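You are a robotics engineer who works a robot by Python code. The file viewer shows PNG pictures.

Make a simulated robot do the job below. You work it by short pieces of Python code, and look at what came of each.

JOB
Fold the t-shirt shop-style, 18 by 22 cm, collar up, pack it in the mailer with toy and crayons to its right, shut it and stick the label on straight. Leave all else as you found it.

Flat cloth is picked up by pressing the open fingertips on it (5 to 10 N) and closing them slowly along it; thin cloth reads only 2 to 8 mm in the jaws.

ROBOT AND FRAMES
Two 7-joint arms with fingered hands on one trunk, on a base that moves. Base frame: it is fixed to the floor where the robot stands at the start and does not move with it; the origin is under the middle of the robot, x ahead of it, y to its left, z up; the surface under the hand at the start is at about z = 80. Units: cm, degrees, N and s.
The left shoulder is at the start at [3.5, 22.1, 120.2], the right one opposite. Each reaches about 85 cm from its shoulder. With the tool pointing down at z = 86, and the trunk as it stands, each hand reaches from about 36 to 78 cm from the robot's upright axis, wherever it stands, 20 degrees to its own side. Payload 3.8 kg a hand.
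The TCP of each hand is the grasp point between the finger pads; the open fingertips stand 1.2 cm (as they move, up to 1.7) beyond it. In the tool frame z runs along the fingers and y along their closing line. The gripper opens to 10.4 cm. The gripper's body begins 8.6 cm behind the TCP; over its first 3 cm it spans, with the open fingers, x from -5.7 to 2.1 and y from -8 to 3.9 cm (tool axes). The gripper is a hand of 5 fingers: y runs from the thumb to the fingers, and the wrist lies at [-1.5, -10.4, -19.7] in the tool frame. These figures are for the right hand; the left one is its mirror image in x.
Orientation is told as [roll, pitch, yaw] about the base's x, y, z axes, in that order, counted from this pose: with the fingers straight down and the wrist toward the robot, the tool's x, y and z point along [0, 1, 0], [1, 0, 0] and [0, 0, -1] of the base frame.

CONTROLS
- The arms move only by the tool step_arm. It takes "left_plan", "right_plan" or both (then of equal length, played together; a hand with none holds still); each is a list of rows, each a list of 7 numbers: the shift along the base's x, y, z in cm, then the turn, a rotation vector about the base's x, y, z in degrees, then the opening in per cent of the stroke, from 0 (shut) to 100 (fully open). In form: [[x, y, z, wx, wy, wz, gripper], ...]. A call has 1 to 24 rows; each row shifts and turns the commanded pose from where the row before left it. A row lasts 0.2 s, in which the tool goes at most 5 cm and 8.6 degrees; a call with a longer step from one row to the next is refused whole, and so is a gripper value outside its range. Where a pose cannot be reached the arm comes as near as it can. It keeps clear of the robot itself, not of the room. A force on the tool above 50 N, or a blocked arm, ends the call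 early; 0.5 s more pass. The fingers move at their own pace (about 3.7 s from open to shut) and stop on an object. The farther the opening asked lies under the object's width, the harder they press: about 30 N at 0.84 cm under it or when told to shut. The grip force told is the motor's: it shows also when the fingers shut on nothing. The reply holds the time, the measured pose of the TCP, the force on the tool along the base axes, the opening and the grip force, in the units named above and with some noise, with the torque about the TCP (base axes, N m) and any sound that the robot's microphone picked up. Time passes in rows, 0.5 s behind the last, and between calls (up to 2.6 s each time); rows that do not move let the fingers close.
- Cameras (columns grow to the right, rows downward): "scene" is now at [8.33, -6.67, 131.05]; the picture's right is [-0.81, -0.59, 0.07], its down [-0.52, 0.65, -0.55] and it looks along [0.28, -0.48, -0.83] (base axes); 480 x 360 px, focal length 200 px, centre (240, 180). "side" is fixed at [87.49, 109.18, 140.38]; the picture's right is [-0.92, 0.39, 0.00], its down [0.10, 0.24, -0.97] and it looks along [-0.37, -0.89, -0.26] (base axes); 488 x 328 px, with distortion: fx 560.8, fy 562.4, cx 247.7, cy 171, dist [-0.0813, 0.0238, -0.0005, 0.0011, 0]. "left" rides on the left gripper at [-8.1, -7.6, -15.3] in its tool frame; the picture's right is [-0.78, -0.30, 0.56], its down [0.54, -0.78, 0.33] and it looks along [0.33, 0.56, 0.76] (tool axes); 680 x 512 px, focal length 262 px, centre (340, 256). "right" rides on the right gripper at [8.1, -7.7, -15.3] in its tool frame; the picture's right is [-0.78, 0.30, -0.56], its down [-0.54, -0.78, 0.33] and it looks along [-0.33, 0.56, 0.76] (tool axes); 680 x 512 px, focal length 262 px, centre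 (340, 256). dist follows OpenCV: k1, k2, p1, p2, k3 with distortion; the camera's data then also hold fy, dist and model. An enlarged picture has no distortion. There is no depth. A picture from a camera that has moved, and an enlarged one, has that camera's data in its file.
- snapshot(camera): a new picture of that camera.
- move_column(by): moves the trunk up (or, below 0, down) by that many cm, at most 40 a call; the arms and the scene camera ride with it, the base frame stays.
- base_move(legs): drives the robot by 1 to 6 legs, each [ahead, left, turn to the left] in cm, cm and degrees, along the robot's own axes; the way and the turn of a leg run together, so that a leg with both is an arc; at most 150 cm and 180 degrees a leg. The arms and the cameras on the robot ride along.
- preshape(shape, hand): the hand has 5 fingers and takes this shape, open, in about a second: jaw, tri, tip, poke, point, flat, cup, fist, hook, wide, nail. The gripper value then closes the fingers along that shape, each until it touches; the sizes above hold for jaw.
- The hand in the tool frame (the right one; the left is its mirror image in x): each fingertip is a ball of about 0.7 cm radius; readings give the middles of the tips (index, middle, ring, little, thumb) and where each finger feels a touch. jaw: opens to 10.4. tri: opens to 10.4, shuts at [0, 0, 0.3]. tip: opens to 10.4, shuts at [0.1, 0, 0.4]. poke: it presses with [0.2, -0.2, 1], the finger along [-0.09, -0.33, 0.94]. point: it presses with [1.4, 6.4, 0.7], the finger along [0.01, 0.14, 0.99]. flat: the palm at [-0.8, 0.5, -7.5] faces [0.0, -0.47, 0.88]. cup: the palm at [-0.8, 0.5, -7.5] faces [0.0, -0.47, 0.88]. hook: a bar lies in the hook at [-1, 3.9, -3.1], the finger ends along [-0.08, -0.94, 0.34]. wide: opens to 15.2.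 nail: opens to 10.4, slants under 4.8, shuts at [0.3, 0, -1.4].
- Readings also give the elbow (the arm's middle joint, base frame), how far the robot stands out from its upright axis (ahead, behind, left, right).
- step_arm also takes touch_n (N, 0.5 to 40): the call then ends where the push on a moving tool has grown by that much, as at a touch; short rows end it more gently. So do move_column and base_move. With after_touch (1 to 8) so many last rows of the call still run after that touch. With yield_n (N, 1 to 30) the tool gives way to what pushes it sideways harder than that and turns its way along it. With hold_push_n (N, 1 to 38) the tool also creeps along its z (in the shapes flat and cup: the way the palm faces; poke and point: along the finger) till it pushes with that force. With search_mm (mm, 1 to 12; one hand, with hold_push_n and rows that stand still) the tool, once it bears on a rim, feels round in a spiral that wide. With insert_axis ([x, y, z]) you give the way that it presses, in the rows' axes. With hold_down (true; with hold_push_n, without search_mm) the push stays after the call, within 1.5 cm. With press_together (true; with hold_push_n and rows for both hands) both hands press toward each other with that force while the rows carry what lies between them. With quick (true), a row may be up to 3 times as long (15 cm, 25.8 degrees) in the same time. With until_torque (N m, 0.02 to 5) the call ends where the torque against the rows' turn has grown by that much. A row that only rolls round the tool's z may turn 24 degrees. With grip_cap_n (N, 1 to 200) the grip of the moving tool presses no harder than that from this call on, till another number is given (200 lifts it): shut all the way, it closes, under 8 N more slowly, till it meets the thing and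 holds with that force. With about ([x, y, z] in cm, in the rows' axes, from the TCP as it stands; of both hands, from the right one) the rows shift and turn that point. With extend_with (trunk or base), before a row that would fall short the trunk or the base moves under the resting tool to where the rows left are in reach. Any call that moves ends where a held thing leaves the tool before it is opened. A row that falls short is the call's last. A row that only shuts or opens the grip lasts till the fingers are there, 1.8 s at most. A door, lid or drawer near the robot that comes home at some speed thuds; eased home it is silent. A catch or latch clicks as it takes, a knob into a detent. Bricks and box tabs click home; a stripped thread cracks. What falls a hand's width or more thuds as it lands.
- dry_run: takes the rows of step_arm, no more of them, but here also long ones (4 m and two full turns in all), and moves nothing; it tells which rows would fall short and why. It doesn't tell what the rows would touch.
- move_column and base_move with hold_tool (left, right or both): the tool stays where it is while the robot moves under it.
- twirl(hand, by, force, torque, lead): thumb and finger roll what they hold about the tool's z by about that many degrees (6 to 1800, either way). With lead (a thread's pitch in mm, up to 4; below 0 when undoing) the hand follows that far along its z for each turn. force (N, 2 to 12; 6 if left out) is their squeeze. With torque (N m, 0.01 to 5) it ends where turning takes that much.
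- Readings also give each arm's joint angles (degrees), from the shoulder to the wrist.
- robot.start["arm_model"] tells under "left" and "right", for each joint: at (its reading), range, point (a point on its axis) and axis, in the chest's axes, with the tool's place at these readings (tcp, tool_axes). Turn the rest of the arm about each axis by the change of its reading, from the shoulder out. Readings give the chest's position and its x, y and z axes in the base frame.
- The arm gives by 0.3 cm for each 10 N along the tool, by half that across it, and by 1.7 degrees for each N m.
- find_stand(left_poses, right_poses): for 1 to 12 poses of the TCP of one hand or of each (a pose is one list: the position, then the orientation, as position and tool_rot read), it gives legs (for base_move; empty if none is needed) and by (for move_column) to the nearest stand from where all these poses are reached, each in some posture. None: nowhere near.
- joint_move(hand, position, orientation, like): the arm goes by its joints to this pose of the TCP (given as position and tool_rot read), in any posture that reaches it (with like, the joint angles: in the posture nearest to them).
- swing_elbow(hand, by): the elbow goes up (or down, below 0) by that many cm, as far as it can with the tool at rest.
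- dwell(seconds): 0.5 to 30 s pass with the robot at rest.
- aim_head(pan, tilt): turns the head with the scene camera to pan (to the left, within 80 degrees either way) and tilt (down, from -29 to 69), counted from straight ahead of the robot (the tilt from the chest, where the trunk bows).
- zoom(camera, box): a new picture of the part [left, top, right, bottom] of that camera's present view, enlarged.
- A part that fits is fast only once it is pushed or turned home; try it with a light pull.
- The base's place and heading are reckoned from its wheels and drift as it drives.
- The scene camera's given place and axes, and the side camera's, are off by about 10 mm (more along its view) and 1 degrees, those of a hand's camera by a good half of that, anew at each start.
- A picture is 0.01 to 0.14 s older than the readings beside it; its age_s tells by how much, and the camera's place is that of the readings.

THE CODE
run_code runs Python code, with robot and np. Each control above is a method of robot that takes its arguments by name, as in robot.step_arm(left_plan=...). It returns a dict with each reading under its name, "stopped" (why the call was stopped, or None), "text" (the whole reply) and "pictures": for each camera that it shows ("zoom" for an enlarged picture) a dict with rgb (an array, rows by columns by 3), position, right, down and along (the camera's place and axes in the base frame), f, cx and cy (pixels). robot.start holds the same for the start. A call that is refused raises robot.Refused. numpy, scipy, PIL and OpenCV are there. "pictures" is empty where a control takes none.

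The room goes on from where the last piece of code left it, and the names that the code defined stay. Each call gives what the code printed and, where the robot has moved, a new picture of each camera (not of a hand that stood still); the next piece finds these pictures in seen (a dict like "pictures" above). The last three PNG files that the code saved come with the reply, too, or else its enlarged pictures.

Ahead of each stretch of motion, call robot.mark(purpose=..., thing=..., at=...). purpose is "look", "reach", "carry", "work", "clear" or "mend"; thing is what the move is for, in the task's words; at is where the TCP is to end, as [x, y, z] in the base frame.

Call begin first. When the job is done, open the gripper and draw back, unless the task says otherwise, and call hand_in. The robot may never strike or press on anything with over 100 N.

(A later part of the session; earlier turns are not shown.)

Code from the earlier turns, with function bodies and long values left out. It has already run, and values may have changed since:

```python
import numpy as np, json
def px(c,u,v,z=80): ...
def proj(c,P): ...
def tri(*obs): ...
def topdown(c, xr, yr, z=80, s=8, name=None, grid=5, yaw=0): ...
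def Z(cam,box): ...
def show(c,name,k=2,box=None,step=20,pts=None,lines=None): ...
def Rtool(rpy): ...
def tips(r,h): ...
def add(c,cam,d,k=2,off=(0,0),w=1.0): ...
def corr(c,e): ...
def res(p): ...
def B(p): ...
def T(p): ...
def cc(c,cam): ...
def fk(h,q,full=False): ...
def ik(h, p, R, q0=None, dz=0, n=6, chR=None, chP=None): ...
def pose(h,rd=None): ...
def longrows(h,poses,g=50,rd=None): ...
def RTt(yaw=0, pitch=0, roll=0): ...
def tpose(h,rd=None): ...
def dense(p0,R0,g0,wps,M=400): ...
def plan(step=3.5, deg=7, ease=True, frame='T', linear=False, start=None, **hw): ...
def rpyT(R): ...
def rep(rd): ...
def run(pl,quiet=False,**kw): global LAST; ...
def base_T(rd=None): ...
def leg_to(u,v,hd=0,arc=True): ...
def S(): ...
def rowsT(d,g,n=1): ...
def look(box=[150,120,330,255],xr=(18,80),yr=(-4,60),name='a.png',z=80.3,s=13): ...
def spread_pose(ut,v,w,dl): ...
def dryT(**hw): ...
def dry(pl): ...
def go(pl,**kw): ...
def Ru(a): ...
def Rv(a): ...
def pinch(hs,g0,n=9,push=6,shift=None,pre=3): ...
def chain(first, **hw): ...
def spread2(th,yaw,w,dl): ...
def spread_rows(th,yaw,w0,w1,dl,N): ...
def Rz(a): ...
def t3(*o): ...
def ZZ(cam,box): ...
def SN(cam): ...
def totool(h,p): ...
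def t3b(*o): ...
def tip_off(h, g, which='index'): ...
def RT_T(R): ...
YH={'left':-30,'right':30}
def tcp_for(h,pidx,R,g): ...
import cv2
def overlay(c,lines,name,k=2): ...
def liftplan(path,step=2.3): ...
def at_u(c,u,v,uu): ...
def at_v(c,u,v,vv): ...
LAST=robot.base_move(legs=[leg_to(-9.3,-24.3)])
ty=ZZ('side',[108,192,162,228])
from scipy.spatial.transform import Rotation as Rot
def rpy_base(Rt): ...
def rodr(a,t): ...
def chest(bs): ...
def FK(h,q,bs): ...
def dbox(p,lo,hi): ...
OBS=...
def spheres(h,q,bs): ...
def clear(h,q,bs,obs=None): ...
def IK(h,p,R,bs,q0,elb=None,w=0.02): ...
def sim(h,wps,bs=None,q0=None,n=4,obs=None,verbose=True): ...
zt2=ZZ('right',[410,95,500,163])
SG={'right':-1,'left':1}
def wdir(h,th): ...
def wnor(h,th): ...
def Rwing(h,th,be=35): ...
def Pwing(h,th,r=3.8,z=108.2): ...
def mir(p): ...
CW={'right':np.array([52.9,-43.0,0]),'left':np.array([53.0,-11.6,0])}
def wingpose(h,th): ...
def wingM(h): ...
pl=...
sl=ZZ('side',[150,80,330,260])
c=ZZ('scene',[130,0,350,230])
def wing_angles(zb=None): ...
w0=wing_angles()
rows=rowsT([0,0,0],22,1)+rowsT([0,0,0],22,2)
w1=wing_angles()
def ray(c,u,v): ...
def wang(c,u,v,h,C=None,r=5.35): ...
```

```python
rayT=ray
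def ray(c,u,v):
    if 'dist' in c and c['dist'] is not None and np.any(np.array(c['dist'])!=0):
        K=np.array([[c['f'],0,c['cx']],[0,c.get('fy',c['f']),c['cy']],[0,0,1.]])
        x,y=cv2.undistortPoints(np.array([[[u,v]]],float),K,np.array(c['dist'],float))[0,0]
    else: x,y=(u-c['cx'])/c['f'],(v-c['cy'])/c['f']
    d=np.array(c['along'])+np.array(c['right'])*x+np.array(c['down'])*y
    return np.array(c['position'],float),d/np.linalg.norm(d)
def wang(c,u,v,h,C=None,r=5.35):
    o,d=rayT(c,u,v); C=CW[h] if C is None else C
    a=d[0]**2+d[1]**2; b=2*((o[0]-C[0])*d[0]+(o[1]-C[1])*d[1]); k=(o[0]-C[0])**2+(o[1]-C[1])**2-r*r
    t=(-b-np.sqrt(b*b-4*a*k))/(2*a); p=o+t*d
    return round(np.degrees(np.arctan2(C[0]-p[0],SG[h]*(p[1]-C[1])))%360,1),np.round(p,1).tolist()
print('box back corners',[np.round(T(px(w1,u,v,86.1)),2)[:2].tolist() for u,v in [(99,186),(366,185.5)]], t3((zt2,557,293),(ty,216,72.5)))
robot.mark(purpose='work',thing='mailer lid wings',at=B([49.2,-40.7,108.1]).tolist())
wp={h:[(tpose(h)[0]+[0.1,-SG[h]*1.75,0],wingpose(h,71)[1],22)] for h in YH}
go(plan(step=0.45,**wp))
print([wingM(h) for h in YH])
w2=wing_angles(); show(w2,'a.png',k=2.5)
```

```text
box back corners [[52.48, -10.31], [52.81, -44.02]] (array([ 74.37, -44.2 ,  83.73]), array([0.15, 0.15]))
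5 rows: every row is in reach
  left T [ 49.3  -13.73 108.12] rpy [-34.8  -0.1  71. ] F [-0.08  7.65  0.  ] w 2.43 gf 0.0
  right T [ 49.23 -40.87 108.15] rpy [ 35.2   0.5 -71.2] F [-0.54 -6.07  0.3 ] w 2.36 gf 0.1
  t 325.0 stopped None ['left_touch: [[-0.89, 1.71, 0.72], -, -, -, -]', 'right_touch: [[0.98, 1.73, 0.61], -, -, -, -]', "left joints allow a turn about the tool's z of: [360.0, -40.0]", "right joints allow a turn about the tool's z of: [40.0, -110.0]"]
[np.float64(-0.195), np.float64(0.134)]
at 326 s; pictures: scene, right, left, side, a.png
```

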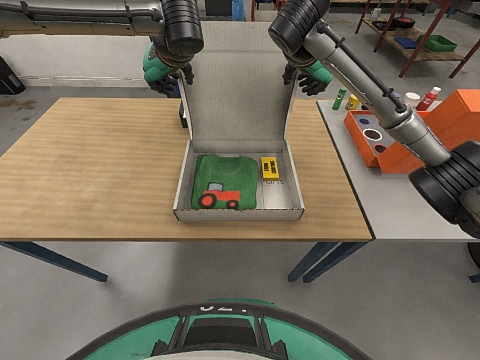

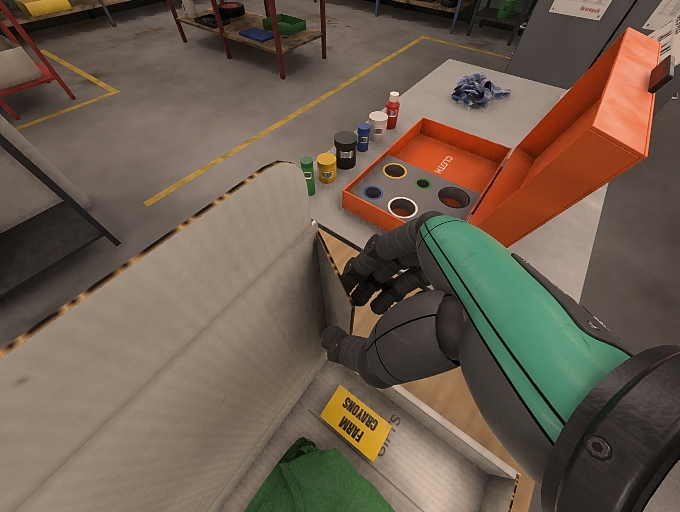

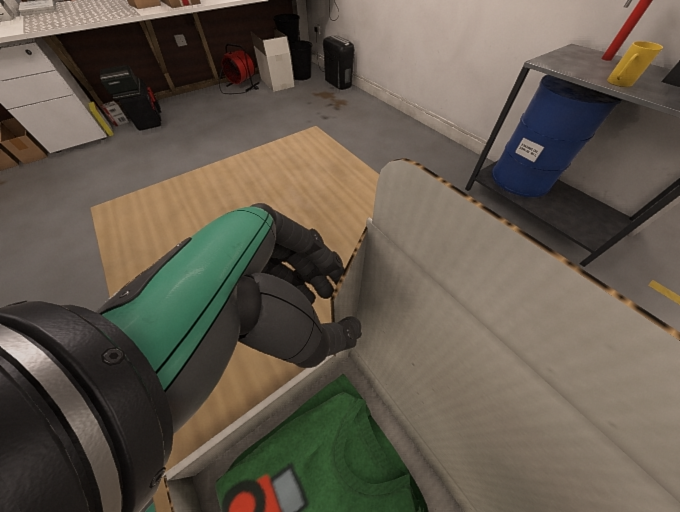

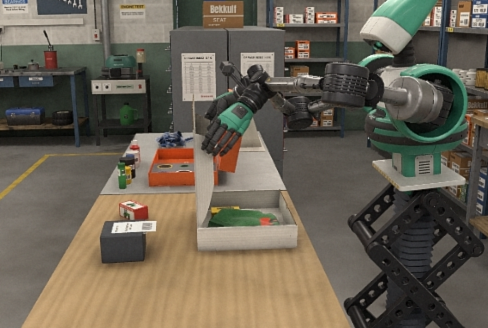

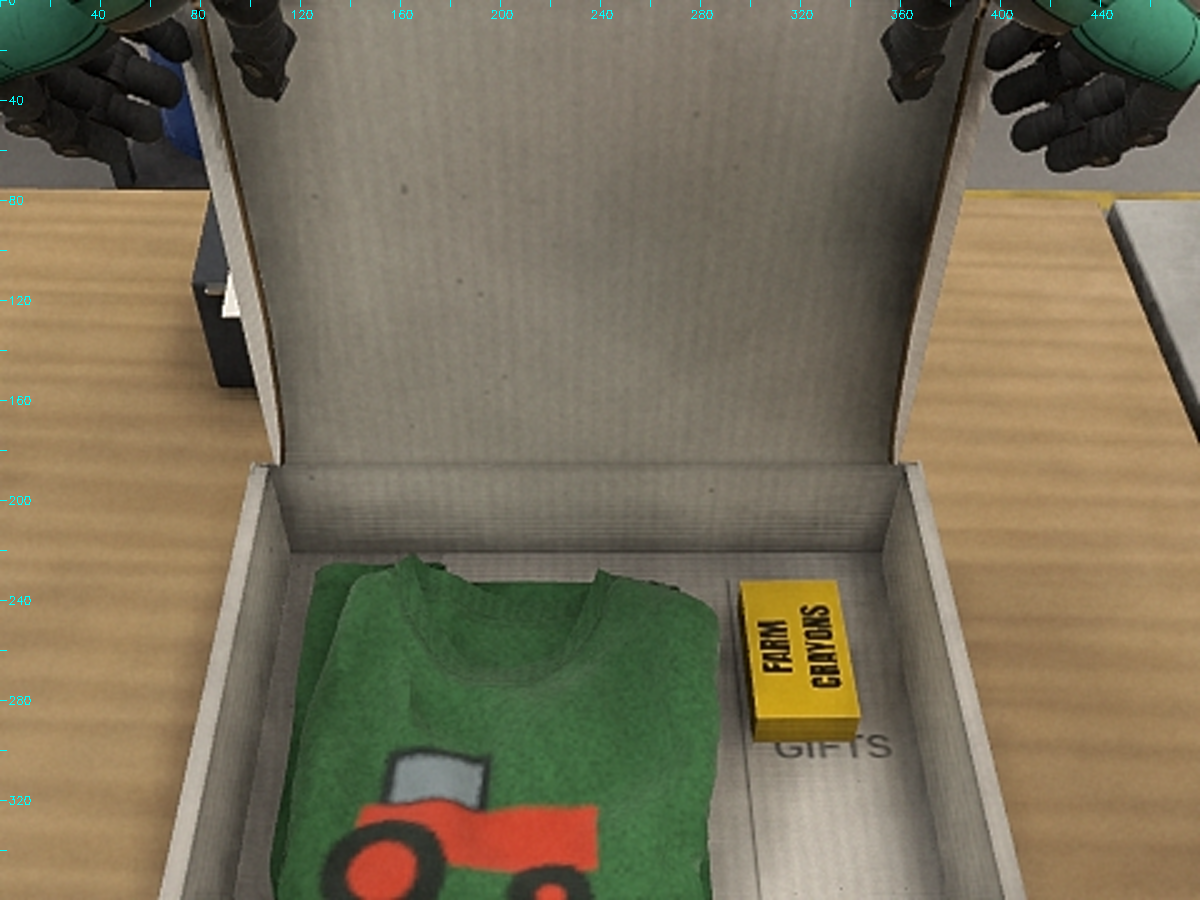

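```python
print(wang(w2,96,95,'left',np.array([52.9,-11.9])),wang(w2,374,95,'right',np.array([52.8,-43.25])))
OBS['lid']=([52.5,-43.4,86],[53.6,-11.5,118.3]); OBS['wingR']=([47.4,-44.6,88],[53,-43,111]); OBS['wingL']=([47.4,-12,88],[53,-10.3,111]); OBS.pop('flap',None)
TOYC=np.array([73.4,-39.45]); YT=40.7
def toypose(pitch,z=82.5,off=1.0):
    R=RTt(YT,pitch); return np.r_[TOYC,z]+off*R[:,0],R
qs=np.array([58,42,-28,85,69,-73,32.])
for bs in [(2,-26,0,0),(2,-26,0,-8),(1,-27,8,0),(0,-28,15,0),(0,-30,15,0),(0,-30,15,-8),(-1,-30,22,0),(-1,-34,15,0),(-1,-34,15,-8)]:
    for pitch in (-5,-12):
        p,R=toypose(pitch)
        q,e=IK('right',p,R,bs,qs); out=[(round(float(e),1),np.round(FK('right',q,bs)[2][3]).tolist(),int(q[3]),clear('right',q,bs))]
        for el in [(38,-80,108),(38,-60,85)]:
            q,e=IK('right',p,R,bs,qs,np.array(el)); out.append((np.round(FK('right',q,bs)[2][3]).tolist(),clear('right',q,bs)))
        print(bs,pitch,*out)
```

```text
(np.float64(111.1), [47.9, -13.8, 101.7]) (np.float64(116.0), [48.0, -40.9, 101.9])
(2, -26, 0, 0) -5 (0.0, [33.0, -50.0, 109.0], 21, (0.5, 'wingR', 'fore')) ([33.0, -51.0, 111.0], (1.0, 'wingR', 'fore')) ([32.0, -49.0, 109.0], (0.4, 'wingR', 'fore'))
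(2, -26, 0, 0) -12 (0.0, [31.0, -52.0, 106.0], 34, (2.3, 'wingR', 'fore')) ([32.0, -55.0, 110.0], (2.3, 'lid', 'cam')) ([30.0, -51.0, 105.0], (2.0, 'wingR', 'fore'))
(2, -26, 0, -8) -5 (0.0, [32.0, -54.0, 101.0], 41, (2.0, 'wingR', 'fore')) ([33.0, -56.0, 108.0], (2.9, 'wingR', 'fore')) ([32.0, -52.0, 100.0], (1.4, 'wingR', 'fore'))
(2, -26, 0, -8) -12 (0.0, [31.0, -56.0, 99.0], 49, (2.3, 'lid', 'cam')) ([32.0, -59.0, 107.0], (2.3, 'lid', 'cam')) ([30.0, -54.0, 98.0], (2.3, 'lid', 'cam'))
(1, -27, 8, 0) -5 (0.0, [33.0, -54.0, 106.0], 41, (2.1, 'wingR', 'fore')) ([34.0, -56.0, 111.0], (2.9, 'wingR', 'fore')) ([32.0, -52.0, 104.0], (1.3, 'wingR', 'fore'))
(1, -27, 8, 0) -12 (0.0, [31.0, -56.0, 104.0], 47, (2.3, 'lid', 'cam')) ([33.0, -59.0, 110.0], (2.3, 'lid', 'cam')) ([30.0, -53.0, 102.0], (2.3, 'lid', 'cam'))
(0, -28, 15, 0) -5 (0.0, [33.0, -56.0, 105.0], 50, (2.9, 'wingR', 'fore')) ([35.0, -59.0, 111.0], (3.7, 'wingR', 'fore')) ([32.0, -53.0, 103.0], (1.7, 'wingR', 'fore'))
(0, -28, 15, 0) -12 (0.0, [31.0, -58.0, 104.0], 55, (2.3, 'lid', 'cam')) ([34.0, -60.0, 110.0], (2.3, 'lid', 'cam')) ([30.0, -54.0, 101.0], (2.3, 'lid', 'cam'))
(0, -30, 15, 0) -5 (0.0, [33.0, -57.0, 105.0], 49, (3.2, 'wingR', 'fore')) ([35.0, -59.0, 111.0], (3.7, 'lid', 'cam')) ([32.0, -54.0, 102.0], (2.0, 'wingR', 'fore'))
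(0, -30, 15, 0) -12 (0.0, [32.0, -59.0, 104.0], 55, (2.3, 'lid', 'cam')) ([34.0, -62.0, 110.0], (2.3, 'lid', 'cam')) ([30.0, -55.0, 101.0], (2.3, 'lid', 'cam'))
(0, -30, 15, -8) -5 (0.0, [34.0, -59.0, 99.0], 60, (3.7, 'lid', 'cam')) ([36.0, -62.0, 108.0], (2.5, 'tlid', 'elbow')) ([33.0, -55.0, 96.0], (2.5, 'wingR', 'fore'))
(0, -30, 15, -8) -12 (0.0, [32.0, -61.0, 98.0], 65, (2.2, 'tlid', 'elbow')) ([35.0, -64.0, 107.0], (0.5, 'tlid', 'elbow')) ([31.0, -56.0, 94.0], (2.3, 'lid', 'cam'))
(-1, -30, 22, 0) -5 (0.0, [34.0, -59.0, 105.0], 56, (3.5, 'wingR', 'fore')) ([36.0, -61.0, 110.0], (3.7, 'lid', 'cam')) ([32.0, -54.0, 101.0], (2.0, 'wingR', 'fore'))
(-1, -30, 22, 0) -12 (0.0, [32.0, -60.0, 104.0], 61, (2.3, 'lid', 'cam')) ([35.0, -62.0, 110.0], (2.2, 'tlid', 'elbow')) ([30.0, -55.0, 100.0], (2.3, 'lid', 'cam'))
(-1, -34, 15, 0) -5 (0.0, [34.0, -58.0, 106.0], 42, (3.3, 'wingR', 'fore')) ([35.0, -60.0, 110.0], (3.7, 'lid', 'cam')) ([32.0, -54.0, 104.0], (2.3, 'wingR', 'fore'))
(-1, -34, 15, 0) -12 (0.0, [32.0, -60.0, 104.0], 49, (2.3, 'lid', 'cam')) ([34.0, -62.0, 110.0], (2.3, 'lid', 'cam')) ([31.0, -56.0, 102.0], (2.3, 'lid', 'cam'))
(-1, -34, 15, -8) -5 (0.0, [34.0, -60.0, 100.0], 54, (3.2, 'tlid', 'elbow')) ([36.0, -63.0, 107.0], (2.0, 'tlid', 'elbow')) ([33.0, -56.0, 97.0], (2.8, 'wingR', 'fore'))
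(-1, -34, 15, -8) -12 (0.0, [33.0, -62.0, 98.0], 60, (1.1, 'tlid', 'elbow')) ([35.0, -65.0, 107.0], (-0.4, 'tlid', 'elbow')) ([31.0, -57.0, 95.0], (2.3, 'lid', 'cam'))
at 326 s; pictures: none, as the robot has not moved
```

```python
BS1=(-1.5,-30,17,0)
pw=tpose('right')[0]
w_rel=[(pw+[-0.3,-1.8,0.3],wingpose('right',68)[1]),(np.array([46.5,-46.5,113.5]),Rwing('right',45,28)),(np.array([44,-54,109]),RTt(-5,-7,8)),(np.array([46,-55.5,103]),RTt(15,-7))]
q=sim('right',w_rel)
p_,R_h=w_rel[-1]
for t in np.linspace(0,1,6)[1:]:
    b=tuple(np.array([*base_T(),0])*(1-t)+np.array(BS1)*t); q,e=IK('right',p_,R_h,b,q); print(np.round(b,1),round(e,1),np.round(FK('right',q,b)[2][3]),clear('right',q,b))
tp,tR=toypose(-7)
w_in=[(np.array([53,-55,98]),RTt(18,-7)),(np.array([60,-54,94]),RTt(24,-7)),(np.array([66,-50,91]),RTt(33,-7)),(np.array([70.5,-43.5,89]),RTt(39,-7)),(tp+[0,0,5.5],tR),(tp,tR)]
q2=sim('right',w_in,bs=BS1,q0=q)
```

```text
right [48.9, -42.7, 108.4] err 0.0 elbow [17.0, -62.0, 109.0] q [65, 32, -49, 108, 17, -109, 118] (1.4, 'wingR', 'knuck')
right [46.5, -46.5, 113.5] err 0.0 elbow [14.0, -67.0, 112.0] q [66, 44, -38, 113, 38, -102, 92] (3.3, 'wingR', 'knuck')
right [44.0, -54.0, 109.0] err 0.0 elbow [6.0, -74.0, 113.0] q [56, 63, -33, 113, 58, -78, 43] (8.5, 'lid', 'knuck')
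right [46.0, -55.5, 103.0] err 0.0 elbow [5.0, -74.0, 112.0] q [52, 63, -36, 105, 64, -65, 16] (5.2, 'tlid', 'fore')
[ -8.  -26.8   2.6   0. ] 0.0 [  6. -76. 115.] (4.9, 'tlid', 'fore')
[ -6.4 -27.6   6.2   0. ] 0.0 [  6. -78. 120.] (5.2, 'tlid', 'fore')
[ -4.7 -28.4   9.8   0. ] 0.0 [  7. -78. 125.] (5.9, 'tlid', 'fore')
[ -3.1 -29.2  13.4   0. ] 0.0 [  7. -78. 128.] (6.6, 'tlid', 'fore')
[ -1.5 -30.   17.    0. ] 0.0 [  8. -77. 131.] (7.1, 'tlid', 'fore')
right [53.0, -55.0, 98.0] err 0.0 elbow [15.0, -78.0, 125.0] q [45, 104, -53, 123, 67, -35, 38] (1.7, 'tlid', 'fore')
right [60.0, -54.0, 94.0] err 0.0 elbow [21.0, -77.0, 118.0] q [45, 86, -51, 104, 72, -37, 17] (-2.8, 'tlid', 'fore')
right [66.0, -50.0, 91.0] err 0.0 elbow [26.0, -72.0, 112.0] q [51, 68, -51, 85, 79, -42, -5] (-3.3, 'tlid', 'fore')
right [70.5, -43.5, 89.0] err 0.0 elbow [31.0, -65.0, 110.0] q [59, 51, -53, 67, 79, -45, -17] (-4.4, 'tlid', 'elbow')
right [72.7, -38.7, 88.0] err 0.0 elbow [33.0, -60.0, 109.0] q [63, 40, -55, 56, 77, -45, -21] (-0.0, 'tlid', 'elbow')
right [72.7, -38.7, 82.5] err 0.0 elbow [33.0, -58.0, 107.0] q [60, 36, -54, 48, 80, -40, -29] (3.3, 'lid', 'cam')
at 326 s; pictures: none, as the robot has not moved
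```

```python
tb=ZZ('right',[450,10,680,260]); show(tb,'a.png',k=1.5,step=40)
ts=ZZ('scene',[340,70,480,190]); show(ts,'b.png',k=2,step=40)
print(tb['rgb'].shape)
```

```text
(512, 680, 3)
at 326 s; pictures: a.png, b.png
```

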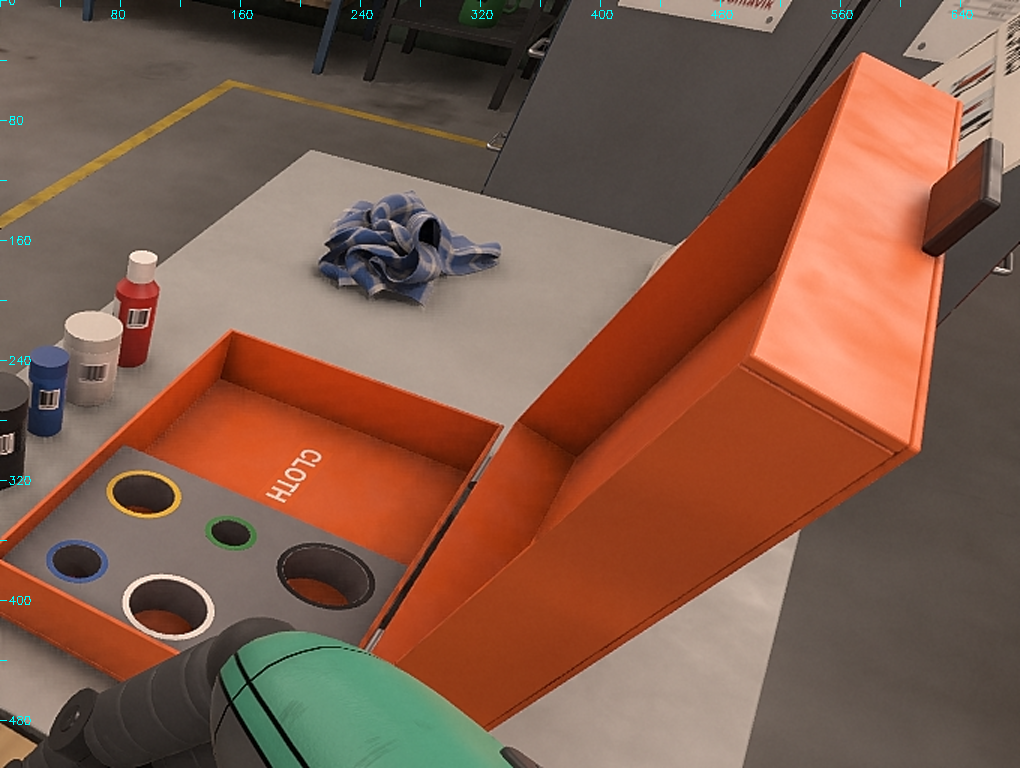

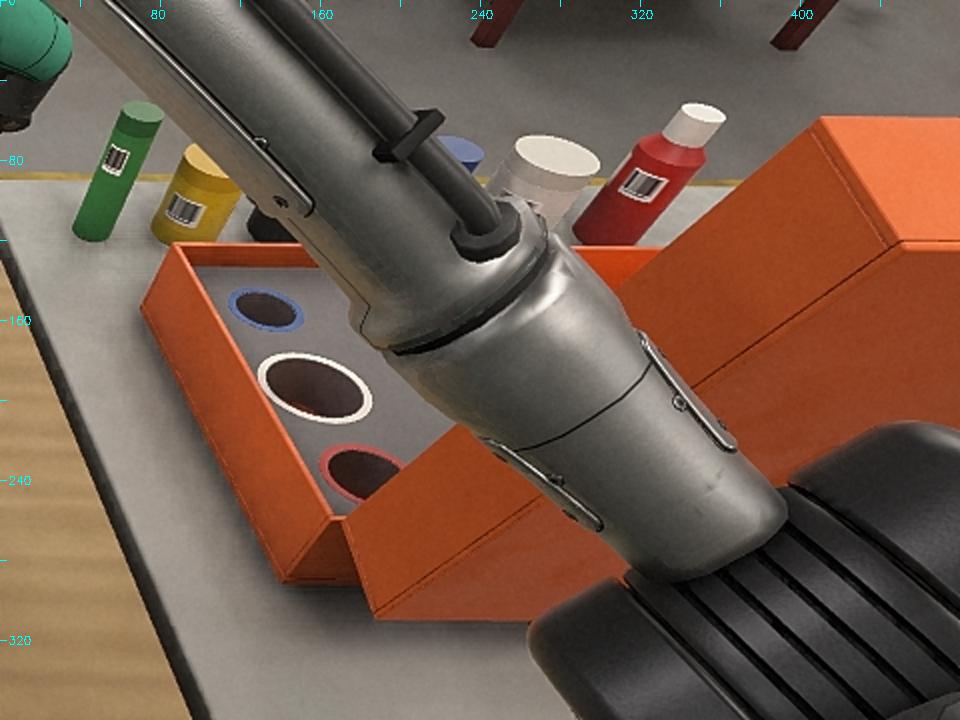

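```python
print('top far',t3((tb,500,239),(ts,409,58)),'top near',t3((tb,612,301),(ts,451,120)))
print('tray',np.round(T(px(ts,141,291,79.7)),1),np.round(T(px(ts,71,155,79.7)),1),'lid bottom',at_v(ts,188,309,-72.3),'green',np.round(T(px(ts,46,117,79.7)),1))
OBS.pop('tlid',None)
for i,(z0,z1) in enumerate([(83,90),(90,97),(97,104),(104,111)]):
    uf=40.6-(z1-84)*0.225; OBS['tlid%d'%i]=([uf,-110,z0],[uf+8,-72,z1])
OBS['tag']=([29,-110,104],[37,-82,117])
def simel(h,wps,bs,q,els,n=4):
    p,R=FK(h,q,bs)[:2]
    for w,el in zip(wps,els):
        rv=Rot.from_matrix(w[1]@R.T).as_rotvec(); worst=(99,)
        for t in np.linspace(0,1,n+1)[1:]:
            q,e=IK(h,p+(np.array(w[0])-p)*t,Rot.from_rotvec(rv*t).as_matrix()@R,bs,q,el)
            worst=min(worst,clear(h,q,bs),key=lambda x:x[0])
        p,R=np.array(w[0],float),w[1]
        print(np.round(p,1).tolist(),round(e,1),np.round(FK(h,q,bs)[2][3]).tolist(),np.round(q).astype(int).tolist(),worst)
    return q
for BS in [(-1.5,-30,17,0),(0.5,-27,9,0)]:
    print(BS)
    for el in [(10,-62,90),(10,-72,100)]:
        q,e=IK('right',p_,R_h,BS,qs,np.array(el)); print('start elbow',np.round(FK('right',q,BS)[2][3]),np.round(q))
        sim('right',w_in,bs=BS,q0=q)
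```

```text
top far (array([ 39.98, -71.47, 110.93]), array([0.06, 0.06])) top near (array([ 34.37, -71.29, 109.89]), array([0.03, 0.03]))
tray [ 46.2 -72.   79.7] [ 71.5 -72.   79.7] lid bottom [ 40.12 -72.3   83.9 ] green [ 80.6 -71.2  79.7]
(-1.5, -30, 17, 0)
start elbow [ 15. -62.  95.] [   6.   25.   36.  138.   41. -105.   -2.]
right [53.0, -55.0, 98.0] err 0.0 elbow [17.0, -62.0, 95.0] q [9, 25, 28, 123, 37, -92, -8] (6.6, 'wingR', 'cam')
right [60.0, -54.0, 94.0] err 0.0 elbow [20.0, -61.0, 96.0] q [18, 27, 21, 104, 38, -83, -17] (3.4, 'wingR', 'cam')
right [66.0, -50.0, 91.0] err 0.0 elbow [25.0, -59.0, 98.0] q [30, 26, 12, 85, 41, -76, -28] (1.4, 'wingR', 'cam')
right [70.5, -43.5, 89.0] err 0.0 elbow [29.0, -55.0, 100.0] q [42, 21, 4, 67, 39, -70, -35] (-0.2, 'wingR', 'cam')
right [72.7, -38.7, 88.0] err 0.0 elbow [32.0, -52.0, 102.0] q [50, 17, 0, 56, 37, -65, -36] (1.6, 'lid', 'cam')
right [72.7, -38.7, 82.5] err 0.0 elbow [31.0, -51.0, 102.0] q [49, 16, 0, 48, 39, -58, -42] (1.4, 'wingR', 'fore')
start elbow [ 11. -72. 101.] [-12.  44.  41. 138.  54. -88.  13.]
right [53.0, -55.0, 98.0] err 0.0 elbow [14.0, -72.0, 101.0] q [-5, 48, 26, 123, 51, -76, 9] (4.8, 'tlid3', 'fore')
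right [60.0, -54.0, 94.0] err 0.0 elbow [19.0, -70.0, 102.0] q [10, 49, 10, 104, 53, -68, -2] (3.2, 'tlid3', 'fore')
right [66.0, -50.0, 91.0] err 0.0 elbow [25.0, -65.0, 102.0] q [29, 43, -4, 85, 55, -65, -17] (1.4, 'wingR', 'cam')
right [70.5, -43.5, 89.0] err 0.0 elbow [30.0, -60.0, 103.0] q [43, 33, -13, 67, 53, -62, -27] (-0.2, 'wingR', 'cam')
right [72.7, -38.7, 88.0] err 0.0 elbow [32.0, -55.0, 104.0] q [51, 26, -17, 56, 51, -59, -29] (1.6, 'lid', 'cam')
right [72.7, -38.7, 82.5] err 0.0 elbow [32.0, -54.0, 103.0] q [50, 24, -17, 48, 53, -52, -36] (2.4, 'wingR', 'fore')
(0.5, -27, 9, 0)
start elbow [ 14. -62.  95.] [   9.   27.   30.  135.   44. -103.   -3.]
right [53.0, -55.0, 98.0] err 0.0 elbow [16.0, -61.0, 95.0] q [13, 27, 21, 120, 40, -91, -9] (6.6, 'wingR', 'cam')
right [60.0, -54.0, 94.0] err 0.0 elbow [20.0, -60.0, 97.0] q [23, 27, 13, 101, 40, -82, -19] (3.4, 'wingR', 'cam')
right [66.0, -50.0, 91.0] err 0.0 elbow [25.0, -58.0, 99.0] q [35, 24, 5, 81, 42, -76, -30] (1.4, 'wingR', 'cam')
right [70.5, -43.5, 89.0] err 0.0 elbow [29.0, -54.0, 101.0] q [46, 18, -2, 64, 41, -70, -37] (-0.2, 'wingR', 'cam')
right [72.7, -38.7, 88.0] err 0.0 elbow [31.0, -51.0, 103.0] q [53, 13, -6, 52, 39, -64, -39] (1.1, 'wingR', 'fore')
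right [72.7, -38.7, 82.5] err 0.0 elbow [31.0, -50.0, 103.0] q [53, 11, -5, 43, 41, -57, -46] (0.9, 'wingR', 'fore')
start elbow [ 10. -70. 101.] [ -6.  47.  32. 135.  57. -86.  11.]
right [53.0, -55.0, 98.0] err 0.0 elbow [13.0, -70.0, 102.0] q [4, 49, 15, 120, 53, -75, 5] (5.4, 'tlid3', 'fore')
right [60.0, -54.0, 94.0] err 0.0 elbow [19.0, -68.0, 101.0] q [20, 46, 0, 101, 54, -69, -7] (3.4, 'wingR', 'cam')
right [66.0, -50.0, 91.0] err 0.0 elbow [24.0, -63.0, 102.0] q [36, 38, -11, 81, 55, -66, -22] (1.4, 'wingR', 'cam')
right [70.5, -43.5, 89.0] err 0.0 elbow [29.0, -57.0, 103.0] q [48, 27, -18, 64, 54, -63, -31] (-0.2, 'wingR', 'cam')
right [72.7, -38.7, 88.0] err 0.0 elbow [32.0, -54.0, 105.0] q [55, 20, -21, 52, 52, -59, -34] (1.6, 'lid', 'cam')
right [72.7, -38.7, 82.5] err 0.0 elbow [32.0, -52.0, 104.0] q [54, 17, -21, 43, 54, -53, -41] (1.7, 'wingR', 'fore')
at 326 s; pictures: none, as the robot has not moved
```

```python
OBS={k:v for k,v in OBS.items() if not k.startswith('tlid')}
for i,(z0,z1) in enumerate([(83,90),(90,97),(97,104),(104,111)]):
    uf=40.1-(z1-84)*0.22; OBS['tlid%d'%i]=([uf,-110,z0],[uf+7.5,-71.3,z1])
pr=tpose('right')[0]; plf=tpose('left')[0]
wr=[(pr+[-0.3,-1.7,0.2],wingpose('right',69)[1],45),(pr+[-2.6,-3.3,4.6],wingpose('right',58)[1],45),([44.5,-50.5,111.5],RTt(-18,-5,20),50),([47,-55,104.5],RTt(8,-7,8),60),([54,-55.6,98],RTt(18,-7,6),72)]
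wl=[(plf+[-0.3,1.7,0.2],wingpose('left',69)[1],45),(plf+[-2.6,3.3,4.6],wingpose('left',58)[1],45),([44.5,-6,113.5],RTt(35,-5,-24),45),([42.5,-3,113],RTt(18,-10,-14),45),([41,-1,112],RTt(5,-15,-5),45)]
sim('right',wr); sim('left',wl)
pl=plan(left=wl,right=wr,step=2.0,deg=7); print(len(pl['left_plan']))
if dry(pl):
    robot.mark(purpose='reach',thing='toy',at=B([54,-55.6,98]).tolist())
    run(pl); print(np.round(T(np.array(LAST['right_elbow'])),1),clear('right',LAST['right_joint angles'],(*base_T(),0)))
    w3=wing_angles(); show(w3,'a.png',k=2.5)
```

```text
right [48.9, -42.6, 108.4] err 0.0 elbow [17.0, -62.0, 109.0] q [65, 31, -49, 108, 17, -110, 118] (1.4, 'wingR', 'knuck')
right [46.6, -44.2, 112.8] err 0.0 elbow [15.0, -65.0, 110.0] q [65, 39, -42, 115, 27, -107, 109] (2.9, 'wingR', 'knuck')
right [44.5, -50.5, 111.5] err 0.0 elbow [8.0, -72.0, 112.0] q [58, 58, -32, 115, 55, -83, 62] (7.3, 'wingR', 'knuck')
right [47.0, -55.0, 104.5] err 0.0 elbow [6.0, -73.0, 111.0] q [52, 61, -33, 102, 66, -67, 22] (8.5, 'wingR', 'knuck')
right [54.0, -55.6, 98.0] err 0.0 elbow [11.0, -69.0, 109.0] q [57, 47, -38, 78, 69, -61, -3] (4.0, 'tlid3', 'fore')
left [49.0, -12.0, 108.3] err 0.0 elbow [18.0, 12.0, 126.0] q [111, 39, -102, 107, 53, -93, 149] (1.4, 'wingL', 'knuck')
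left [46.7, -10.4, 112.7] err 0.0 elbow [15.0, 16.0, 127.0] q [116, 50, -100, 116, 56, -87, 137] (2.9, 'wingL', 'knuck')
left [44.5, -6.0, 113.5] err 0.0 elbow [9.0, 21.0, 126.0] q [119, 63, -100, 120, 61, -76, 103] (7.6, 'wingL', 'knuck')
left [42.5, -3.0, 113.0] err 0.0 elbow [6.0, 23.0, 125.0] q [121, 72, -101, 123, 63, -70, 79] (10.5, 'wingL', 'knuck')
left [41.0, -1.0, 112.0] err 0.0 elbow [3.0, 24.0, 123.0] q [121, 79, -102, 128, 60, -65, 64] (11.8, 'wingL', 'knuck')
20
20 rows: every row is in reach
  left T [ 41.01  -1.31 111.93] rpy [ -4.8 -14.3   4.8] F [-0.41 -0.03 -0.5 ] w 4.68 gf 0.1
  right T [ 53.96 -55.37  97.99] rpy [ 6.1 -6.7 18.5] F [-0.25  0.44 -0.3 ] w 7.62 gf 0.0
  t 330.7 stopped None ["left joints allow a turn about the tool's z of: [210.0, -120.0]", "right joints allow a turn about the tool's z of: [130.0, -60.0]"]
[ 11.4 -68.6 109.3] (4.1, 'tlid3', 'fore')
at 331 s; pictures: scene, right, left, side, a.png
```

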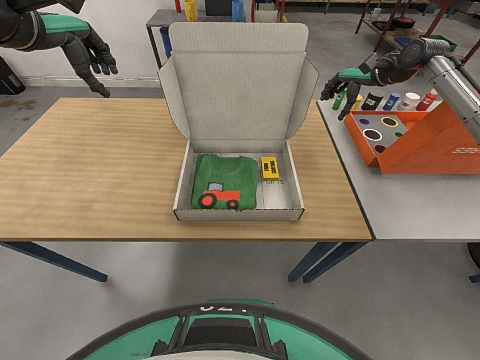

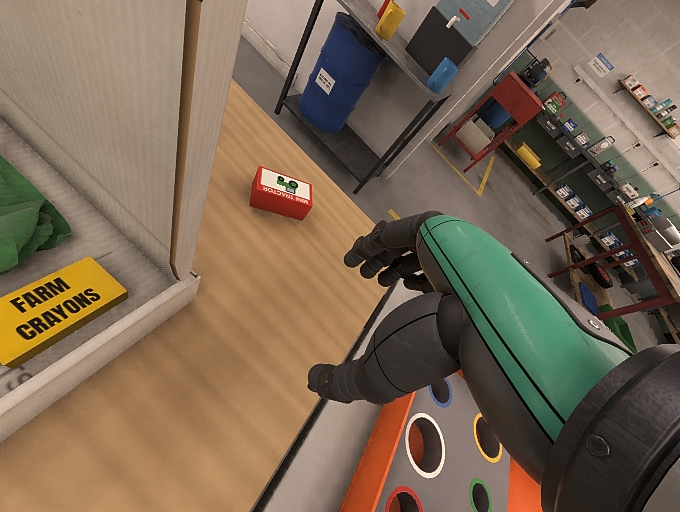

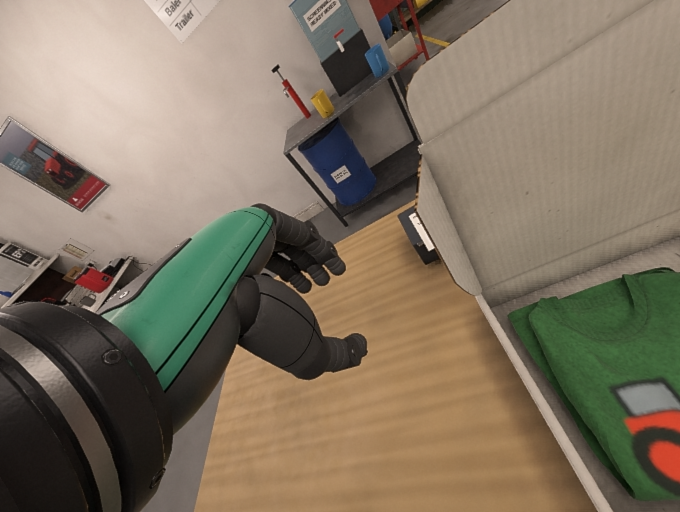

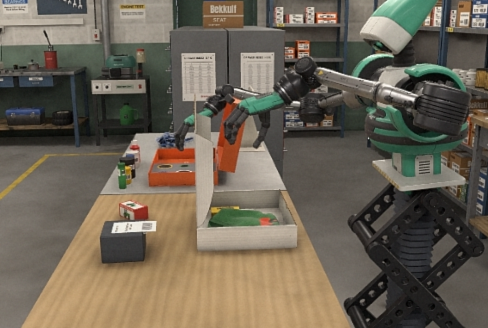

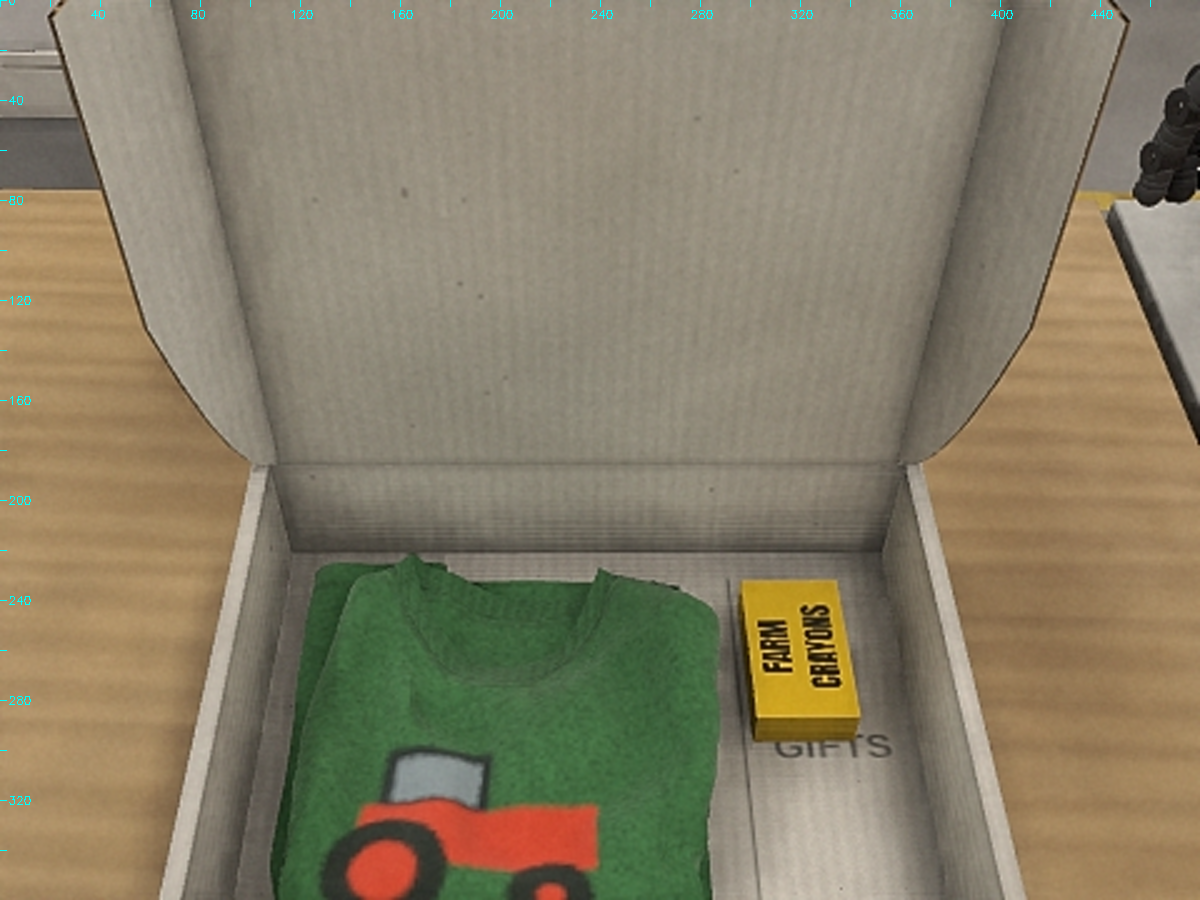

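```python
aL=wang(w3,47,95,'left',np.array([52.9,-11.9])); aR=wang(w3,423.5,95,'right',np.array([52.8,-43.25])); print(aL,aR)
print(wang(w3,20.5,7,'left',np.array([52.9,-11.9])),wang(w3,450.5,8,'right',np.array([52.8,-43.25])))
th=np.radians(aR[0]); OBS.pop('wingR'); 
for i,t in enumerate((0.3,0.65,1.0)):
    p=np.array([52.8-5.35*t*np.sin(th),-43.25-5.35*t*np.cos(th)]); OBS['wingR%d'%i]=([p[0]-0.2,p[1]-0.2,88 if t<0.7 else 92],[p[0]+0.8,p[1]+0.6,111])
def toypose(pitch=-7,z=82.5,off=1.0,roll=6):
    R=RTt(YT,pitch,roll); return np.r_[TOYC,z]+off*RTt(YT)[:,0],R
tp,tR=toypose()
w_a=[(np.array([61,-55.6,94]),RTt(24,-7,6))]
w_in=[(np.array([68,-52.8,91.5]),RTt(33,-7,6)),(np.array([72.5,-47,89.5]),RTt(39,-7,6)),(np.array([73.2,-41.5,88.5]),tR),(tp+[0,0,5.3],tR),(tp,tR)]
q=sim('right',w_a)
for t in np.linspace(0,1,6)[1:]:
    b=tuple(np.array([*base_T(),0])*(1-t)+np.array(BS1)*t); q,e=IK('right',*w_a[0],b,q); print(np.round(b,1),round(e,1),np.round(FK('right',q,b)[2][3]),clear('right',q,b))
sim('right',w_in,bs=BS1,q0=q);
q,e=IK('right',*w_a[0],BS1,q,np.array([19,-67,99])); print(np.round(FK('right',q,BS1)[2][3])); sim('right',w_in,bs=BS1,q0=q);
```

```text
(np.float64(55.4), [48.5, -8.9, 101.4]) (np.float64(61.3), [48.1, -45.8, 101.9])
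(np.float64(56.3), [48.4, -8.9, 109.8]) (np.float64(62.1), [48.1, -45.8, 110.2])
right [61.0, -55.6, 94.0] err 0.0 elbow [18.0, -61.0, 111.0] q [70, 30, -40, 42, 74, -58, -30] (3.8, 'tlid3', 'fore')
[ -8.  -26.8   2.6   0. ] 0.0 [ 18. -65. 109.] (3.4, 'tlid3', 'fore')
[ -6.4 -27.6   6.2   0. ] 0.0 [ 18. -68. 109.] (1.7, 'tlid3', 'fore')
[ -4.7 -28.4   9.8   0. ] 0.0 [ 19. -71. 109.] (0.1, 'tlid3', 'fore')
[ -3.1 -29.2  13.4   0. ] 0.0 [ 19. -74. 112.] (-1.2, 'tlid3', 'fore')
[ -1.5 -30.   17.    0. ] 0.0 [ 21. -76. 117.] (0.4, 'tlid3', 'fore')
right [68.0, -52.8, 91.5] err 0.0 elbow [27.0, -70.0, 110.0] q [46, 60, -35, 72, 86, -51, -21] (-1.6, 'tlid3', 'fore')
right [72.5, -47.0, 89.5] err 0.0 elbow [32.0, -62.0, 109.0] q [58, 44, -39, 51, 84, -55, -34] (-0.6, 'tlid3', 'elbow')
right [73.2, -41.5, 88.5] err 0.0 elbow [34.0, -59.0, 109.0] q [61, 37, -42, 47, 81, -53, -33] (2.2, 'tlid3', 'elbow')
right [72.7, -38.7, 87.8] err 0.0 elbow [34.0, -58.0, 108.0] q [61, 35, -43, 49, 79, -51, -29] (4.4, 'lid', 'cam')
right [72.7, -38.7, 82.5] err 0.0 elbow [34.0, -56.0, 107.0] q [59, 30, -42, 39, 81, -47, -38] (3.5, 'wingR2', 'fore')
[ 20. -67. 100.]
right [68.0, -52.8, 91.5] err 0.0 elbow [27.0, -63.0, 102.0] q [36, 37, 3, 72, 57, -72, -28] (2.8, 'tlid3', 'fore')
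right [72.5, -47.0, 89.5] err 0.0 elbow [32.0, -58.0, 105.0] q [51, 30, -4, 51, 55, -68, -39] (3.5, 'tlid3', 'elbow')
right [73.2, -41.5, 88.5] err 0.0 elbow [33.0, -55.0, 105.0] q [55, 24, -8, 47, 53, -65, -39] (4.4, 'wingR2', 'fore')
right [72.7, -38.7, 87.8] err 0.0 elbow [33.0, -54.0, 104.0] q [54, 22, -9, 49, 51, -63, -36] (2.4, 'wingR2', 'fore')
right [72.7, -38.7, 82.5] err 0.0 elbow [33.0, -52.0, 104.0] q [54, 20, -8, 39, 53, -57, -43] (1.9, 'wingR2', 'fore')
at 331 s; pictures: none, as the robot has not moved
```

```python
pn,Rn=tpose('right'); bsn=(*base_T(),0)
w_all=[(np.array([61,-55.3,94]),RTt(24,-7,6))]+w_in
for BS in [(-1.5,-30,17,0),(-1,-28,15,0)]:
  for ez in (103,99):
    q=np.array(LAST['right_joint angles'])
    q,e=IK('right',pn,Rn,bsn,q,np.array([13,-62-(ez-99)*1.1,ez])); print(BS,'after swing',np.round(FK('right',q,bsn)[2][3]))
    wc=(99,)
    for t in np.linspace(0,1,6)[1:]:
        b=tuple(np.array(bsn)*(1-t)+np.array(BS)*t); q,e=IK('right',pn,Rn,b,q); wc=min(wc,clear('right',q,b),key=lambda x:x[0])
    print('after base',np.round(FK('right',q,BS)[2][3]),wc)
    sim('right',w_all,bs=BS,q0=q)
pl_,Rl_=tpose('left'); q,e=IK('left',pl_,Rl_,BS1,np.array(LAST['left_joint angles'])); print('left',e,np.round(q))
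```

```text
(-1.5, -30, 17, 0) after swing [ 12. -65. 105.]
after base [ 15. -71. 101.] (2.4, 'tlid3', 'fore')
right [61.0, -55.3, 94.0] err 0.0 elbow [20.0, -69.0, 101.0] q [14, 47, 12, 97, 59, -70, -8] (1.4, 'tlid3', 'fore')
right [68.0, -52.8, 91.5] err 0.0 elbow [27.0, -64.0, 103.0] q [36, 41, -1, 72, 61, -69, -27] (1.7, 'tlid3', 'fore')
right [72.5, -47.0, 89.5] err 0.0 elbow [32.0, -58.0, 105.0] q [52, 32, -9, 51, 59, -66, -38] (2.6, 'tlid3', 'elbow')
right [73.2, -41.5, 88.5] err 0.0 elbow [33.0, -55.0, 106.0] q [55, 26, -12, 47, 57, -63, -37] (4.7, 'lid', 'cam')
right [72.7, -38.7, 87.8] err 0.0 elbow [33.0, -54.0, 105.0] q [54, 24, -14, 49, 55, -62, -34] (2.8, 'wingR2', 'fore')
right [72.7, -38.7, 82.5] err 0.0 elbow [33.0, -53.0, 105.0] q [54, 22, -13, 39, 57, -55, -42] (2.2, 'wingR2', 'fore')
(-1.5, -30, 17, 0) after swing [ 13. -61. 103.]
after base [ 17. -64.  96.] (4.3, 'tlid3', 'wrist')
right [61.0, -55.3, 94.0] err 0.0 elbow [21.0, -63.0, 98.0] q [19, 32, 21, 97, 48, -81, -16] (4.4, 'tlid3', 'wrist')
right [68.0, -52.8, 91.5] err 0.0 elbow [28.0, -61.0, 101.0] q [37, 32, 10, 72, 50, -76, -32] (4.8, 'tlid3', 'fore')
right [72.5, -47.0, 89.5] err 0.0 elbow [32.0, -56.0, 104.0] q [51, 26, 3, 51, 49, -70, -41] (5.1, 'tlid3', 'elbow')
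right [73.2, -41.5, 88.5] err 0.0 elbow [33.0, -53.0, 105.0] q [55, 21, 0, 47, 46, -67, -41] (3.7, 'wingR2', 'fore')
right [72.7, -38.7, 87.8] err 0.0 elbow [33.0, -52.0, 104.0] q [53, 19, -2, 49, 45, -65, -38] (1.8, 'wingR2', 'fore')
right [72.7, -38.7, 82.5] err 0.0 elbow [33.0, -52.0, 104.0] q [54, 17, -1, 39, 46, -58, -45] (1.4, 'wingR2', 'fore')
(-1, -28, 15, 0) after swing [ 12. -65. 105.]
after base [ 15. -69. 101.] (2.8, 'tlid3', 'fore')
right [61.0, -55.3, 94.0] err 0.0 elbow [20.0, -68.0, 102.0] q [15, 47, 11, 95, 61, -70, -11] (2.1, 'tlid3', 'fore')
right [68.0, -52.8, 91.5] err 0.0 elbow [27.0, -63.0, 103.0] q [38, 41, -2, 70, 62, -69, -29] (2.6, 'tlid3', 'fore')
right [72.5, -47.0, 89.5] err 0.0 elbow [32.0, -57.0, 106.0] q [53, 31, -10, 49, 60, -67, -41] (3.7, 'tlid3', 'elbow')
right [73.2, -41.5, 88.5] err 0.0 elbow [33.0, -54.0, 106.0] q [56, 26, -13, 45, 58, -64, -40] (4.1, 'wingR2', 'fore')
right [72.7, -38.7, 87.8] err 0.0 elbow [33.0, -53.0, 105.0] q [55, 24, -14, 47, 56, -62, -37] (2.3, 'wingR2', 'fore')
right [72.7, -38.7, 82.5] err 0.0 elbow [33.0, -52.0, 105.0] q [55, 21, -13, 37, 58, -56, -45] (1.6, 'wingR2', 'fore')
(-1, -28, 15, 0) after swing [ 13. -61. 103.]
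after base [ 17. -63.  96.] (4.3, 'tlid3', 'wrist')
right [61.0, -55.3, 94.0] err 0.0 elbow [21.0, -62.0, 98.0] q [20, 33, 20, 95, 49, -81, -19] (4.4, 'tlid3', 'wrist')
right [68.0, -52.8, 91.5] err 0.0 elbow [28.0, -59.0, 101.0] q [38, 31, 9, 70, 51, -76, -34] (4.9, 'wingR2', 'cam')
right [72.5, -47.0, 89.5] err 0.0 elbow [32.0, -55.0, 105.0] q [53, 26, 2, 49, 49, -71, -44] (5.6, 'lid', 'cam')
right [73.2, -41.5, 88.5] err 0.0 elbow [33.0, -52.0, 105.0] q [56, 21, -1, 45, 47, -67, -43] (3.1, 'wingR2', 'fore')
right [72.7, -38.7, 87.8] err 0.0 elbow [33.0, -51.0, 104.0] q [54, 19, -2, 47, 46, -66, -40] (1.2, 'wingR2', 'fore')
right [72.7, -38.7, 82.5] err 0.0 elbow [33.0, -50.0, 105.0] q [55, 17, -1, 37, 47, -59, -47] (0.8, 'wingR2', 'fore')
left 0.0001613677113975624 [117.  68. -98. 128.  65. -59.  59.]
at 331 s; pictures: none, as the robot has not moved
```

```python
robot.mark(purpose='reach',thing='toy',at=B(tpose('right')[0]).tolist())
LAST=robot.swing_elbow(hand='right',by=-5.5); rep(LAST); print(np.round(T(np.array(LAST['right_elbow'])),1),clear('right',LAST['right_joint angles'],(*base_T(),0)))
q=np.array(LAST['right_joint angles']); pn,Rn=tpose('right'); wc=(99,)
for t in np.linspace(0,1,6)[1:]:
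    b=tuple(np.array(bsn)*(1-t)+np.array(BS1)*t); q,e=IK('right',pn,Rn,b,q); wc=min(wc,clear('right',q,b),key=lambda x:x[0])
print('pred',np.round(FK('right',q,BS1)[2][3]),wc, leg_to(-1.8,-29.5,17))
if wc[0]>2.5:
    LAST=robot.base_move(legs=[leg_to(-1.8,-29.5,17)],hold_tool='both'); rep(LAST); print(base_T(),LAST['chest position'])
    print(np.round(T(np.array(LAST['right_elbow'])),1),clear('right',LAST['right_joint angles'],(*base_T(),0)))
```

```text
left T [ 41.02  -1.3  111.92] rpy [ -4.8 -14.3   4.8] F [-0.41 -0.03 -0.6 ] w 4.68 gf 0.1
  right T [ 53.95 -55.34  98.02] rpy [ 6.1 -6.8 18.4] F [ 0.   0.  -0.3] w 7.62 gf 0.2
  t 331.8 stopped None []
[ 12.3 -64.3 104.4] (4.5, 'tlid3', 'wrist')
pred [ 15. -70. 100.] (2.7, 'tlid3', 'fore') [7.25, -4.6, 18.0]
  left T [ 41.    -0.88 111.94] rpy [ -4.7 -14.3   5.2] F [-0.35 -0.22 -0.4 ] w 4.68 gf 0.1
  right T [ 54.5  -54.69  98.05] rpy [ 5.9 -6.8 19.2] F [ 0.   0.  -0.7] w 7.62 gf 0.1
  t 335.2 stopped None []
[ -1.63 -29.31  17.8 ] [-11.06, -27.44, 120.46]
[ 15.6 -70.6 101.1] (3.1, 'tlid3', 'fore')
at 335 s; pictures: scene, right, left, side
```

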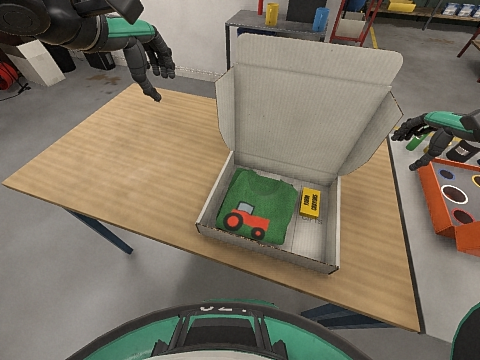

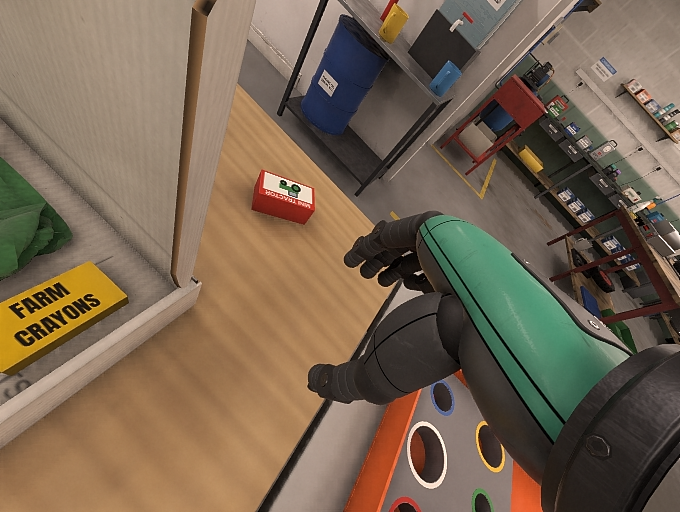

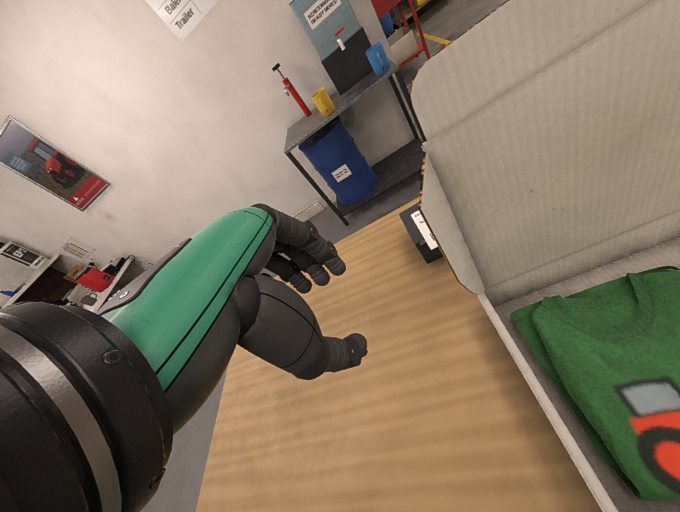

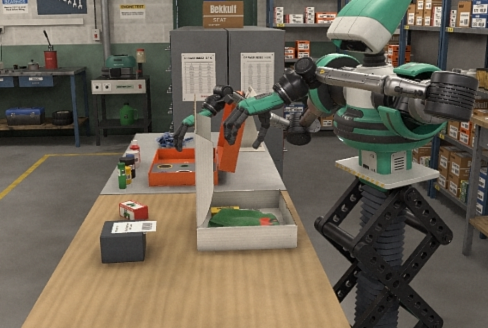

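```python
zt4=ZZ('right',[240,160,330,228]); show(zt4,'a.png',k=1.5,step=40)
cb=ZZ('scene',[180,140,360,275]); show(cb,'b.png',k=2.5)
tp,tR=toypose(roll=9)
w_all=[(np.array([61,-54,93.5]),RTt(23,-7,4)),(np.array([68,-51.5,91]),RTt(32,-7,4)),(np.array([72.3,-46.5,89.5]),RTt(39,-7,7)),(np.array([73.2,-41.5,88.5]),tR),(tp+[0,0,5.3],tR),(tp,tR)]
sim('right',w_all);
```

```text
right [61.0, -54.0, 93.5] err 0.0 elbow [20.0, -69.0, 101.0] q [11, 48, 12, 100, 57, -68, -5] (2.4, 'tlid3', 'fore')
right [68.0, -51.5, 91.0] err 0.0 elbow [27.0, -64.0, 103.0] q [33, 42, -2, 75, 60, -66, -24] (2.7, 'tlid3', 'fore')
right [72.3, -46.5, 89.5] err 0.0 elbow [32.0, -58.0, 105.0] q [51, 33, -9, 51, 61, -67, -38] (3.1, 'tlid3', 'elbow')
right [73.2, -41.5, 88.5] err 0.0 elbow [34.0, -55.0, 106.0] q [57, 28, -11, 43, 60, -65, -40] (4.7, 'wingR2', 'fore')
right [72.7, -38.7, 87.8] err 0.0 elbow [33.0, -54.0, 105.0] q [55, 26, -12, 45, 58, -63, -37] (3.0, 'wingR2', 'fore')
right [72.7, -38.7, 82.5] err 0.0 elbow [34.0, -52.0, 106.0] q [56, 23, -12, 34, 60, -57, -46] (2.1, 'wingR2', 'fore')
at 335 s; pictures: a.png, b.png
```

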